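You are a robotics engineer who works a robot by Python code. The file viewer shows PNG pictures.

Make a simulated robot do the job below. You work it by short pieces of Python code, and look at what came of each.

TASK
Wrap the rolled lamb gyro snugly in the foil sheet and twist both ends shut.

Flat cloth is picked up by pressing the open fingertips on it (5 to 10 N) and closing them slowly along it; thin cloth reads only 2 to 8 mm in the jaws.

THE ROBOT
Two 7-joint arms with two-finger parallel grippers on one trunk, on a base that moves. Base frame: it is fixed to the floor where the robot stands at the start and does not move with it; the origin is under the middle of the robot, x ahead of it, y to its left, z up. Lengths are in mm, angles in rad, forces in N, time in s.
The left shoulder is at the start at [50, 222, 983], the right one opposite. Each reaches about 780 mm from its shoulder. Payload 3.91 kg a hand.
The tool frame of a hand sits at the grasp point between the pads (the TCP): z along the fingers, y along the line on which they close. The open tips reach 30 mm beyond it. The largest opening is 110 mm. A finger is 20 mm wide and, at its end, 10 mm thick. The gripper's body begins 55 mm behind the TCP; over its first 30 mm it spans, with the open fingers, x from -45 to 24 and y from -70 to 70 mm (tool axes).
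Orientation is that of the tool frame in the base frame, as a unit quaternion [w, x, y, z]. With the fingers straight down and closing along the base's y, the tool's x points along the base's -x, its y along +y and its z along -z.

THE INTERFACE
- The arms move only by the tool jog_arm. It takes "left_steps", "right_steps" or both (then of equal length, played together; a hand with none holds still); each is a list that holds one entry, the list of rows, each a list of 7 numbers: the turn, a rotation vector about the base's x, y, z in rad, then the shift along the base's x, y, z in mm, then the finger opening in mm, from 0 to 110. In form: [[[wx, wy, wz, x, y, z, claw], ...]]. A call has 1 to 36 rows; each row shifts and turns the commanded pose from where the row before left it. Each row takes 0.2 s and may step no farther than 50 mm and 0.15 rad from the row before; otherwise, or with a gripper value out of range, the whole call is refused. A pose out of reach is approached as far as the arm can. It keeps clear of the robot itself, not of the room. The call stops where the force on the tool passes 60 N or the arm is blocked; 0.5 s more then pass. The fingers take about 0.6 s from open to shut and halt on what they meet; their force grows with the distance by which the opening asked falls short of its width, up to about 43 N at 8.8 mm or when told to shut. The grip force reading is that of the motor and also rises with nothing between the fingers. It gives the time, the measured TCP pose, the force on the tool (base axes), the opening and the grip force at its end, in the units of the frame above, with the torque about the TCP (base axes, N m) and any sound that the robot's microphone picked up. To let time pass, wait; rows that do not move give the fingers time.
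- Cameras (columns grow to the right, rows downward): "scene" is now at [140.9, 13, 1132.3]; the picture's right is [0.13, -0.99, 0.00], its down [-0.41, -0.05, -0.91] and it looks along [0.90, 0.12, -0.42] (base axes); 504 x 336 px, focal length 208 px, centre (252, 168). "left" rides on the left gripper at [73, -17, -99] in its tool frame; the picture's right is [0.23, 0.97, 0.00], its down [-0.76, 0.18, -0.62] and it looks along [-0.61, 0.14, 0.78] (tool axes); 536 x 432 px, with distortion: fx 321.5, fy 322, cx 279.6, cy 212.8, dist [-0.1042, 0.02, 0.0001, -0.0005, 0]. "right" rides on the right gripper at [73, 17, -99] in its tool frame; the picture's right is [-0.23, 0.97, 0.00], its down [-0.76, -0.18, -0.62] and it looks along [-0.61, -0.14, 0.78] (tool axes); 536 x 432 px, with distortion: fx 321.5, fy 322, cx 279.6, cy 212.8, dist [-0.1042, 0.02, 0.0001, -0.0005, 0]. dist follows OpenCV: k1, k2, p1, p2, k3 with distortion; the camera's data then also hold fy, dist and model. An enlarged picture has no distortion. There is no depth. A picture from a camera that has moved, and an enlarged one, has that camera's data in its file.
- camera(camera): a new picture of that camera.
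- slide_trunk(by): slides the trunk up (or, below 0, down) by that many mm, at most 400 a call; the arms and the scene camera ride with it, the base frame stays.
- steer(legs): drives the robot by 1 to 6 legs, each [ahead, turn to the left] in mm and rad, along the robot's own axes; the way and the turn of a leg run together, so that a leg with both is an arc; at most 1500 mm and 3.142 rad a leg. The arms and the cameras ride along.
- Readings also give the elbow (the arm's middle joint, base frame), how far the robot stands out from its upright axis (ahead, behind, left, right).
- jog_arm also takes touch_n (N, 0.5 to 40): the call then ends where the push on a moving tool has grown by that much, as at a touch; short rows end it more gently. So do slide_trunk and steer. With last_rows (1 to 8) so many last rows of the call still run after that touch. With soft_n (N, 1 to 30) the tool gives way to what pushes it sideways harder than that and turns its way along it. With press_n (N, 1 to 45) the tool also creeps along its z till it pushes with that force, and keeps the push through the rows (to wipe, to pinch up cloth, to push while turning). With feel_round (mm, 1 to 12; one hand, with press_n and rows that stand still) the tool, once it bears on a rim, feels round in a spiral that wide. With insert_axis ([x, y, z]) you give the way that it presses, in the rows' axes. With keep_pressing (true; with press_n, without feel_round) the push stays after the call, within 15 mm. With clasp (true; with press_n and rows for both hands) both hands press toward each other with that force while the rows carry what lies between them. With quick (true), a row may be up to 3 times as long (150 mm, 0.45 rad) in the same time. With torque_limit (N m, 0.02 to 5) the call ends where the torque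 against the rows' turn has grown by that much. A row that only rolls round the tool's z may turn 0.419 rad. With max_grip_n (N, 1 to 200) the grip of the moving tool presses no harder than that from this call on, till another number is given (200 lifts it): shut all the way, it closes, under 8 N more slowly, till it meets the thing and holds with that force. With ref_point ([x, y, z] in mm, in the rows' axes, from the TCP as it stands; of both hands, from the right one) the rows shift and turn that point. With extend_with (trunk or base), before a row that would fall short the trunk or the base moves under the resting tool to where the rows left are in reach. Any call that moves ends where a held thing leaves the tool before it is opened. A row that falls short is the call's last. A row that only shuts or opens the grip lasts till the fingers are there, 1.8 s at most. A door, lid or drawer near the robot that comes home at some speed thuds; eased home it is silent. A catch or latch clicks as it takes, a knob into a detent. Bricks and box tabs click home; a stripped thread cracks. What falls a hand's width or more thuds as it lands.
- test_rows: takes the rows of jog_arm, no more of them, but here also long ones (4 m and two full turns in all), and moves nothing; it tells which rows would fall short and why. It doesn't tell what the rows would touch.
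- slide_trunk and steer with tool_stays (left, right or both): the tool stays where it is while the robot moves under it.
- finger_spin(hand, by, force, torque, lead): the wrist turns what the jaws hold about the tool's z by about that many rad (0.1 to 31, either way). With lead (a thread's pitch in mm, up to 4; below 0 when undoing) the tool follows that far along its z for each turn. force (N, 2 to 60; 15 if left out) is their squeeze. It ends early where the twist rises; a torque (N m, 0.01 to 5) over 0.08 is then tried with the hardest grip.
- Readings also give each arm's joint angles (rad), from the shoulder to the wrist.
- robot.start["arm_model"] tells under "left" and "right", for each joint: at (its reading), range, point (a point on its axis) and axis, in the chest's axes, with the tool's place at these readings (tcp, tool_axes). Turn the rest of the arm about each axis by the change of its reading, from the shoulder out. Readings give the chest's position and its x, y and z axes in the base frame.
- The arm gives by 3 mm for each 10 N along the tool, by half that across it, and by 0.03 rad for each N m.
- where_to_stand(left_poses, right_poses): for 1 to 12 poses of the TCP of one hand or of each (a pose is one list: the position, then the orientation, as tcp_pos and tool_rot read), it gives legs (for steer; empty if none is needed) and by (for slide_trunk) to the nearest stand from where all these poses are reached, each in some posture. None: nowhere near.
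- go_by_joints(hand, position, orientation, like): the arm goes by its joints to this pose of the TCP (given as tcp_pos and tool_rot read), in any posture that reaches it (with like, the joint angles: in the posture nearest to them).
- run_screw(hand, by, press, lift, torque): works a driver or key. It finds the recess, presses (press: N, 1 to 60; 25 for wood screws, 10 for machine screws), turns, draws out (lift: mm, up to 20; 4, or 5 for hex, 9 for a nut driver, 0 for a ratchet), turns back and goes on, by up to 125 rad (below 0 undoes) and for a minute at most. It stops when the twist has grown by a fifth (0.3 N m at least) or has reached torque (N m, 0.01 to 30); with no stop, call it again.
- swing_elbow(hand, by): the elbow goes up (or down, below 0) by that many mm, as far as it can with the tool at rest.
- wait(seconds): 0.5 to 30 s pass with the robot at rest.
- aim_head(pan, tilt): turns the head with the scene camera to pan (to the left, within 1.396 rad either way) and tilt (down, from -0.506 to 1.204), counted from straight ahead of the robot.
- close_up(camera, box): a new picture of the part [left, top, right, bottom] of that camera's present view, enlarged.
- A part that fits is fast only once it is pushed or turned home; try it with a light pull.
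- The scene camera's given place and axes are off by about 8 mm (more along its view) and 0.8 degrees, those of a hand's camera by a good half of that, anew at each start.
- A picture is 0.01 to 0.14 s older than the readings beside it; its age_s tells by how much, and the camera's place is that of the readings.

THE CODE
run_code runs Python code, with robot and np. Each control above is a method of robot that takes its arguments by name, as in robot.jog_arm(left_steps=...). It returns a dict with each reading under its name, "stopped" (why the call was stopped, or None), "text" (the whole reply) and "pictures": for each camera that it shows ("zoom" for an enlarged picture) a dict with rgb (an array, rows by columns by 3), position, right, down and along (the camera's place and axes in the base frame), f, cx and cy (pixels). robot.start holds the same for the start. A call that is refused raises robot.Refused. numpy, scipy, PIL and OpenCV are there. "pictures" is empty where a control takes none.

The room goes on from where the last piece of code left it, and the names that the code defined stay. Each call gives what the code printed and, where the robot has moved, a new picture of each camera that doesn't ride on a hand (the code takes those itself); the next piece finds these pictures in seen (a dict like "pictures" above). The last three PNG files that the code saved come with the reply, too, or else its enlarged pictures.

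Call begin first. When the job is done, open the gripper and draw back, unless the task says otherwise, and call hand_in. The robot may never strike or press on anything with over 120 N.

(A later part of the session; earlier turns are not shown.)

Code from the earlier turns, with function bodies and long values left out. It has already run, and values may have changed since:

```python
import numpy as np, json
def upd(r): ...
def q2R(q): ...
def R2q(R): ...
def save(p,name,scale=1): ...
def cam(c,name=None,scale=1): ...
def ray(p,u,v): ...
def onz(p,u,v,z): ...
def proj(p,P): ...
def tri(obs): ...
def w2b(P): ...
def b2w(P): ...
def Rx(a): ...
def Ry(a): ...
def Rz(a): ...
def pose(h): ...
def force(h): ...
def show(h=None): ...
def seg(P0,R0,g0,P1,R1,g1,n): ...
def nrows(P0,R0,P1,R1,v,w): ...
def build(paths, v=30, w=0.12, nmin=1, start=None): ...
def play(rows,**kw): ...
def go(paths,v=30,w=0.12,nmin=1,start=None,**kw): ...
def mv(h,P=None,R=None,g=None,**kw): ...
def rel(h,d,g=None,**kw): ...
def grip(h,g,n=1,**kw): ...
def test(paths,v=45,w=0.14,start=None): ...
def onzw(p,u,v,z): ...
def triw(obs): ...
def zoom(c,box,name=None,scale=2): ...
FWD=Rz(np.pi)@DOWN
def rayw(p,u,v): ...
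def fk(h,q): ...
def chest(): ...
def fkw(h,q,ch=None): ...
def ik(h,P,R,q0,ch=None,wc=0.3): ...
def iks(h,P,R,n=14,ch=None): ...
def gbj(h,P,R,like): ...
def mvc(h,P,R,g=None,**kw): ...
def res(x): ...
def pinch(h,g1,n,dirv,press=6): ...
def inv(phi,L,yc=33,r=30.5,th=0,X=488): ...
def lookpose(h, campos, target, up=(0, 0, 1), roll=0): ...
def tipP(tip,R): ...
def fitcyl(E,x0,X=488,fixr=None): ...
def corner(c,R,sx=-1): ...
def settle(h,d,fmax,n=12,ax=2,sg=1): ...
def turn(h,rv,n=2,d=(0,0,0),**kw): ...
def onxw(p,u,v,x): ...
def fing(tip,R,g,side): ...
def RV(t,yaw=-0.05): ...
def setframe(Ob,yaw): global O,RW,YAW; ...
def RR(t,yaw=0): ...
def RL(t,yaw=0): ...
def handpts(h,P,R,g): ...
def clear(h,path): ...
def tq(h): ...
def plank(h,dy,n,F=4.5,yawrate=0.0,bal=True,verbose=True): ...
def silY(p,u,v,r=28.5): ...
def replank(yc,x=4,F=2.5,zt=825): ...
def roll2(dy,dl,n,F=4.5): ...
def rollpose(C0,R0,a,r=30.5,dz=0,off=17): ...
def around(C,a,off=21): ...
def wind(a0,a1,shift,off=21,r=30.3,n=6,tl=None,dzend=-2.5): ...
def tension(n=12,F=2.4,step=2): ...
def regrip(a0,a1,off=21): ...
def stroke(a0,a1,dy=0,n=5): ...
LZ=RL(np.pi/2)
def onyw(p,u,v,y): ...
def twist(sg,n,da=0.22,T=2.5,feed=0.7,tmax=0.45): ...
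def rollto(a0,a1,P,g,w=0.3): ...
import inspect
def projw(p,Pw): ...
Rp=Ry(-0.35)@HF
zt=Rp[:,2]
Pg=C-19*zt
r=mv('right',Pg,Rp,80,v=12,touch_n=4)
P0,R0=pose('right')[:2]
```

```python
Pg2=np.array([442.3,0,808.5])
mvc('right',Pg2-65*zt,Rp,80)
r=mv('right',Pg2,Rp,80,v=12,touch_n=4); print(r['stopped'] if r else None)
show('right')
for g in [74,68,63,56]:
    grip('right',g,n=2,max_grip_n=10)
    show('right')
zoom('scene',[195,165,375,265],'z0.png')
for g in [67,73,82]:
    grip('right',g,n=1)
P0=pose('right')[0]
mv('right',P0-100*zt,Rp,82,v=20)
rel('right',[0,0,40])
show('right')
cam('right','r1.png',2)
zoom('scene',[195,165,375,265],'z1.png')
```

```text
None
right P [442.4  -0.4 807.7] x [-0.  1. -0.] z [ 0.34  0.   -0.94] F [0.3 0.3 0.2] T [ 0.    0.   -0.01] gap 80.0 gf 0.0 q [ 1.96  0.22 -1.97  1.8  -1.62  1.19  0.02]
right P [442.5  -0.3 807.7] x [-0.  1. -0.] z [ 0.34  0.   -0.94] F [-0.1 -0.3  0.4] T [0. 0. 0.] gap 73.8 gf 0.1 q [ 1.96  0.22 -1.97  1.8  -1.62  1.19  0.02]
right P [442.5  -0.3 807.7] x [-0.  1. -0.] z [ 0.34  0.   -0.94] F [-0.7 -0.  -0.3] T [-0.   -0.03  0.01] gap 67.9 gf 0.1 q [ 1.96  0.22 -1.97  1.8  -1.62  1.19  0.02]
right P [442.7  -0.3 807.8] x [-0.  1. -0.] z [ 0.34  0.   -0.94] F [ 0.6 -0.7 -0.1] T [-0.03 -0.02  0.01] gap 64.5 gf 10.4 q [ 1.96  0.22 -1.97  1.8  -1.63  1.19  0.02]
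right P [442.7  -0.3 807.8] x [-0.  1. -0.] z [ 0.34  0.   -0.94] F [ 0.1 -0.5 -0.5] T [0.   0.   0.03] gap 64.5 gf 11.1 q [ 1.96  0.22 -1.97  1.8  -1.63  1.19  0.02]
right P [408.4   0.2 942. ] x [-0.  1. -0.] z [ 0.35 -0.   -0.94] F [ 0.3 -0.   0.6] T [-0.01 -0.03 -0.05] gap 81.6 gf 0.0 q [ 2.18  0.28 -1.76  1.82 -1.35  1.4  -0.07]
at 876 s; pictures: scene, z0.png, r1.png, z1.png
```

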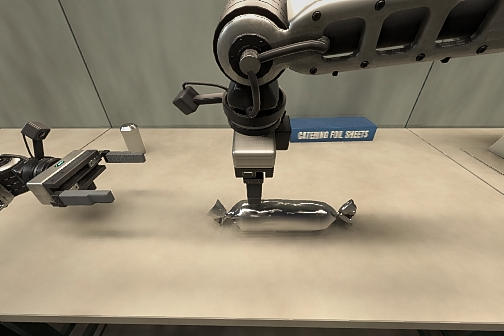

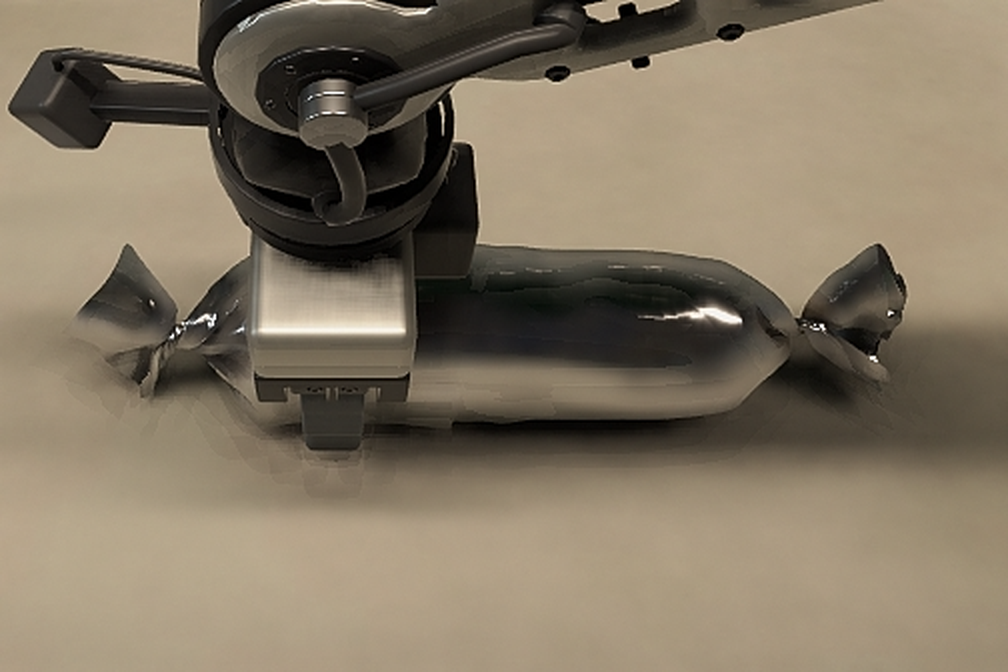

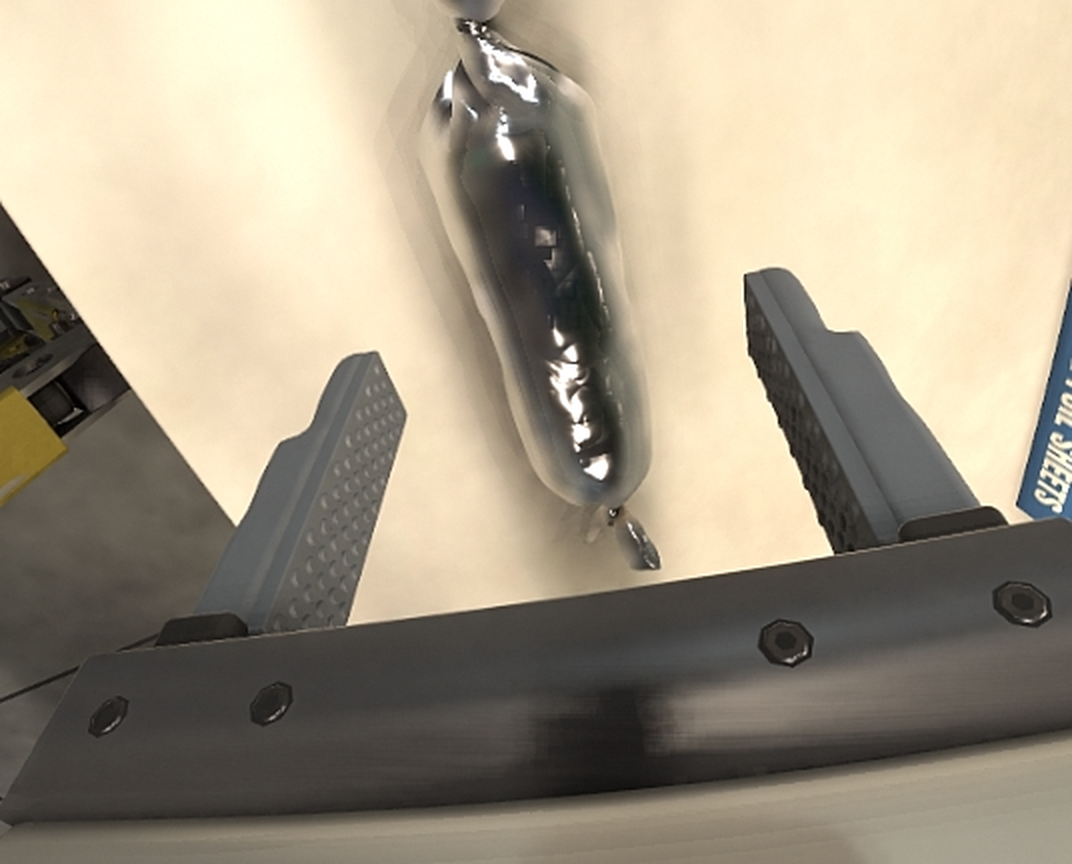

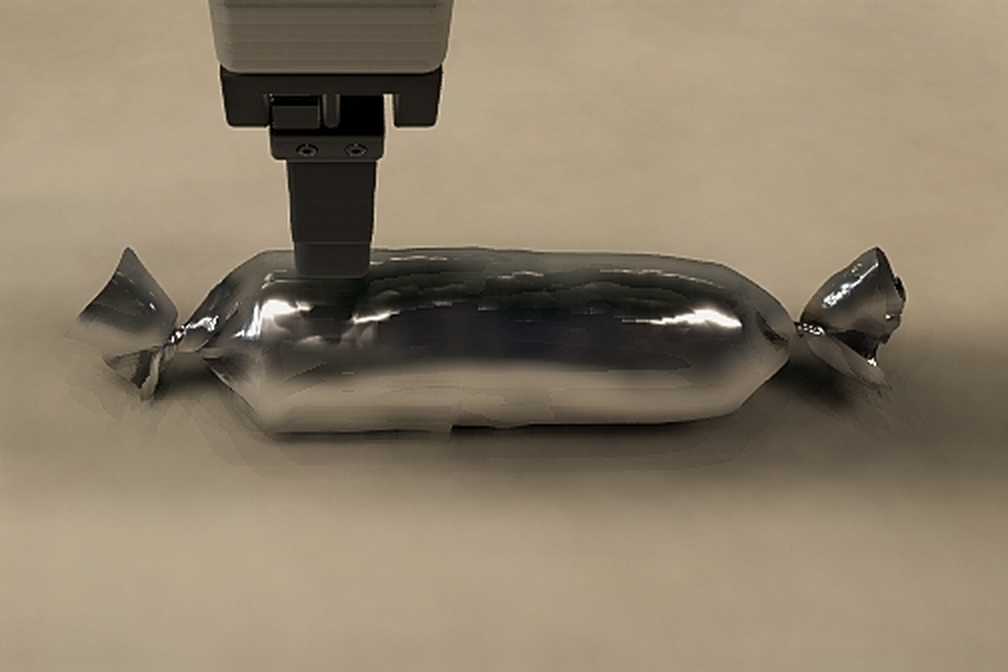

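```python
path={'right':[(np.array([490,-60,920.]),Rz(0.6)@FWD,110)]}
test(path)
go(path,v=30,w=0.13)
show('right')
cam('right','r1.png',2)
```

```text
every row is in reach
right P [489.9 -60.4 920. ] x [ 0.83  0.56 -0.  ] z [-0. -0. -1.] F [-0.1  0.1  0.1] T [0.01 0.03 0.  ] gap 109.4 gf 0.1 q [ 2.05  0.29 -1.88  1.34 -1.09  1.54  0.37]
at 878 s; pictures: scene, r1.png
```

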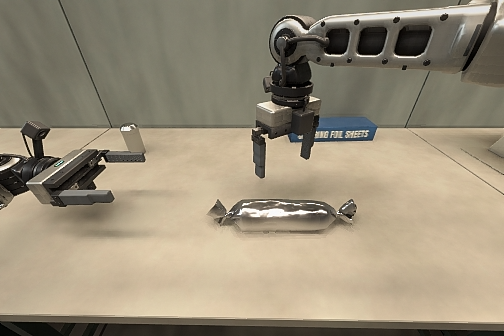

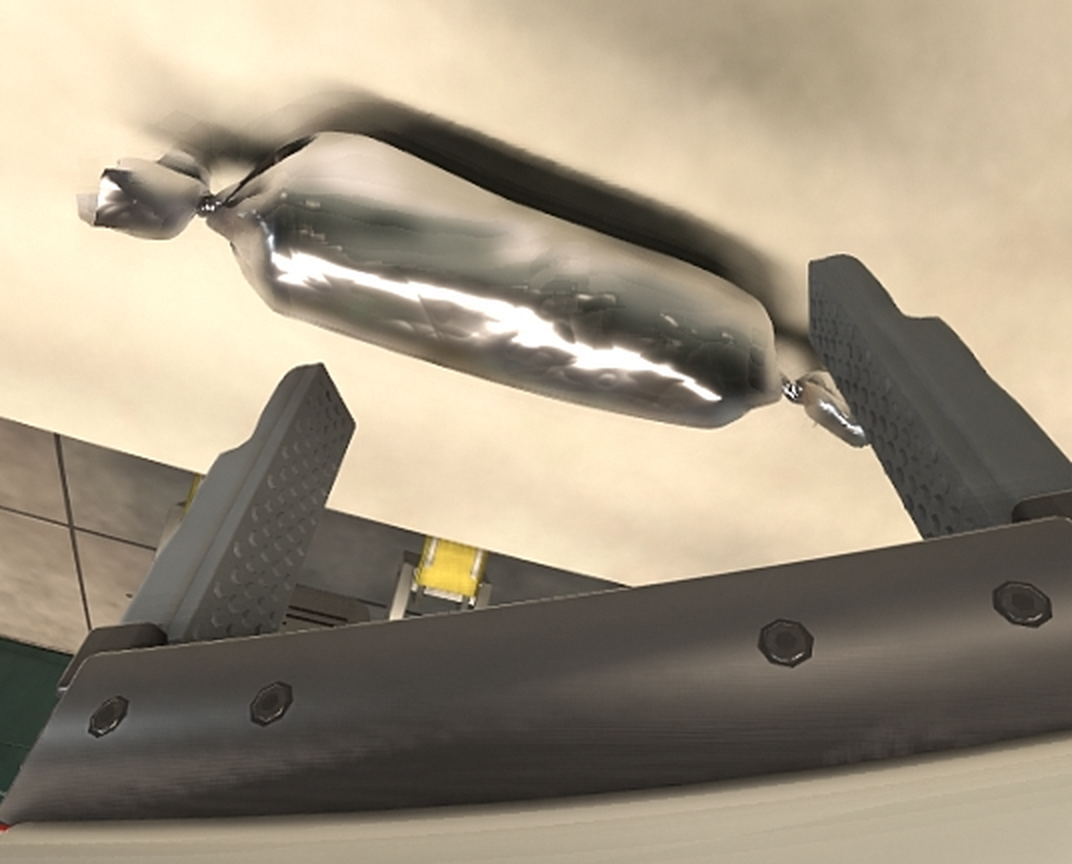

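```python
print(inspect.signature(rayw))
p=cam('right')
far=[(320,132),(350,132),(400,148),(450,170),(500,193),(560,216),(620,237),(690,263),(740,284)]
near=[(278,312),(330,332),(400,356),(470,378),(560,402),(640,419),(700,429)]
def sil(u,v):
    a=onzw(p,u/2,v/2,791.); b=onzw(p,u/2,v/2,891.)
    a=np.array(a); d=np.array(b)-a
    # distance to axis line through (449,*,791) along Y
    n=np.array([d[2],0,-d[0]]); n/=np.linalg.norm(n)
    dist=(a-np.array([449,0,791]))@n
    t=-((a[0]-449)*d[0])/(d[0]**2+d[2]**2)
    return round(a[1]+t*d[1],1), round(dist,1)
print([sil(*q) for q in far]); print([sil(*q) for q in near]); print(sil(207,207),sil(793,390))
```

```text
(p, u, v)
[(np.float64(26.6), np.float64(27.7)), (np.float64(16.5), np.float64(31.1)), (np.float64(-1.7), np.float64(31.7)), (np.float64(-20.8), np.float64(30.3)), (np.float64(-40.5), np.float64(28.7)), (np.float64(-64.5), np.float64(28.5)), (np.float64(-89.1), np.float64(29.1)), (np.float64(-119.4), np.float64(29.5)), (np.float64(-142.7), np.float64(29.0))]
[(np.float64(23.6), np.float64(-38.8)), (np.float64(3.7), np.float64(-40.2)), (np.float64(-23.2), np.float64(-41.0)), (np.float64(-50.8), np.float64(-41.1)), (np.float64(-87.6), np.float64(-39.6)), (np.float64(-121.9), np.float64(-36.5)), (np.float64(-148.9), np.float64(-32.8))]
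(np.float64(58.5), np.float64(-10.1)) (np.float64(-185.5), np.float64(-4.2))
at 878 s; pictures: none, as the robot has not moved
```

```python
path={'right':[(np.array([470,-120,970.]),Rz(0.4)@FWD,110),(np.array([400,-340,980.]),Rz(-0.6)@FWD,110)]}
test(path)
go(path,v=35,w=0.13)
test({'left':[(np.array([420,330,970.]),LZ,110)]})
mv('left',np.array([420,330,970.]),LZ,110)
robot.wait(seconds=5)
show('right'); show('left')
zoom('scene',[195,165,375,265],'z1.png')
```

```text
every row is in reach
every row is in reach
right P [ 398.3 -340.7  979. ] x [ 0.83 -0.56  0.  ] z [ 0.  0. -1.] F [ 0.4 -1.2 -0.1] T [-0.06 -0.01 -0.05] gap 109.4 gf 0.1 q [ 2.47  1.09 -2.1   1.72 -1.14  1.79  1.17]
left P [418.  329.6 969.8] x [0. 0. 1.] z [ 0. -1.  0.] F [ 0.4 -0.  -0.4] T [-0.01 -0.01 -0.01] gap 109.3 gf 0.1 q [ 0.73  1.22 -0.48  1.4  -0.3   1.57 -1.35]
at 887 s; pictures: scene, z1.png
```

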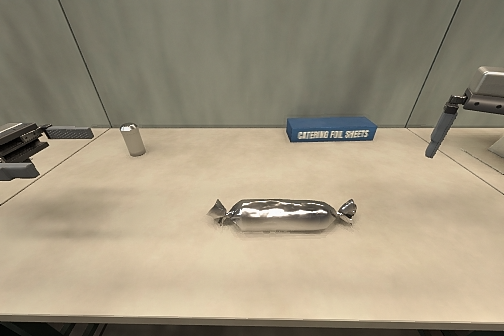

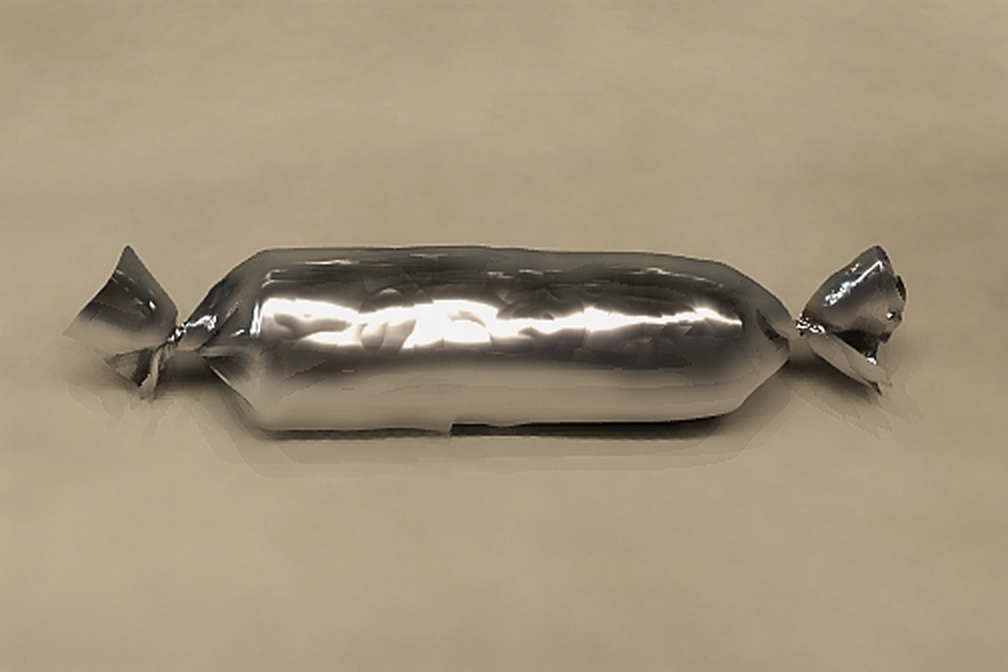

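Request:
hand_in()

```text
Handed in.
```

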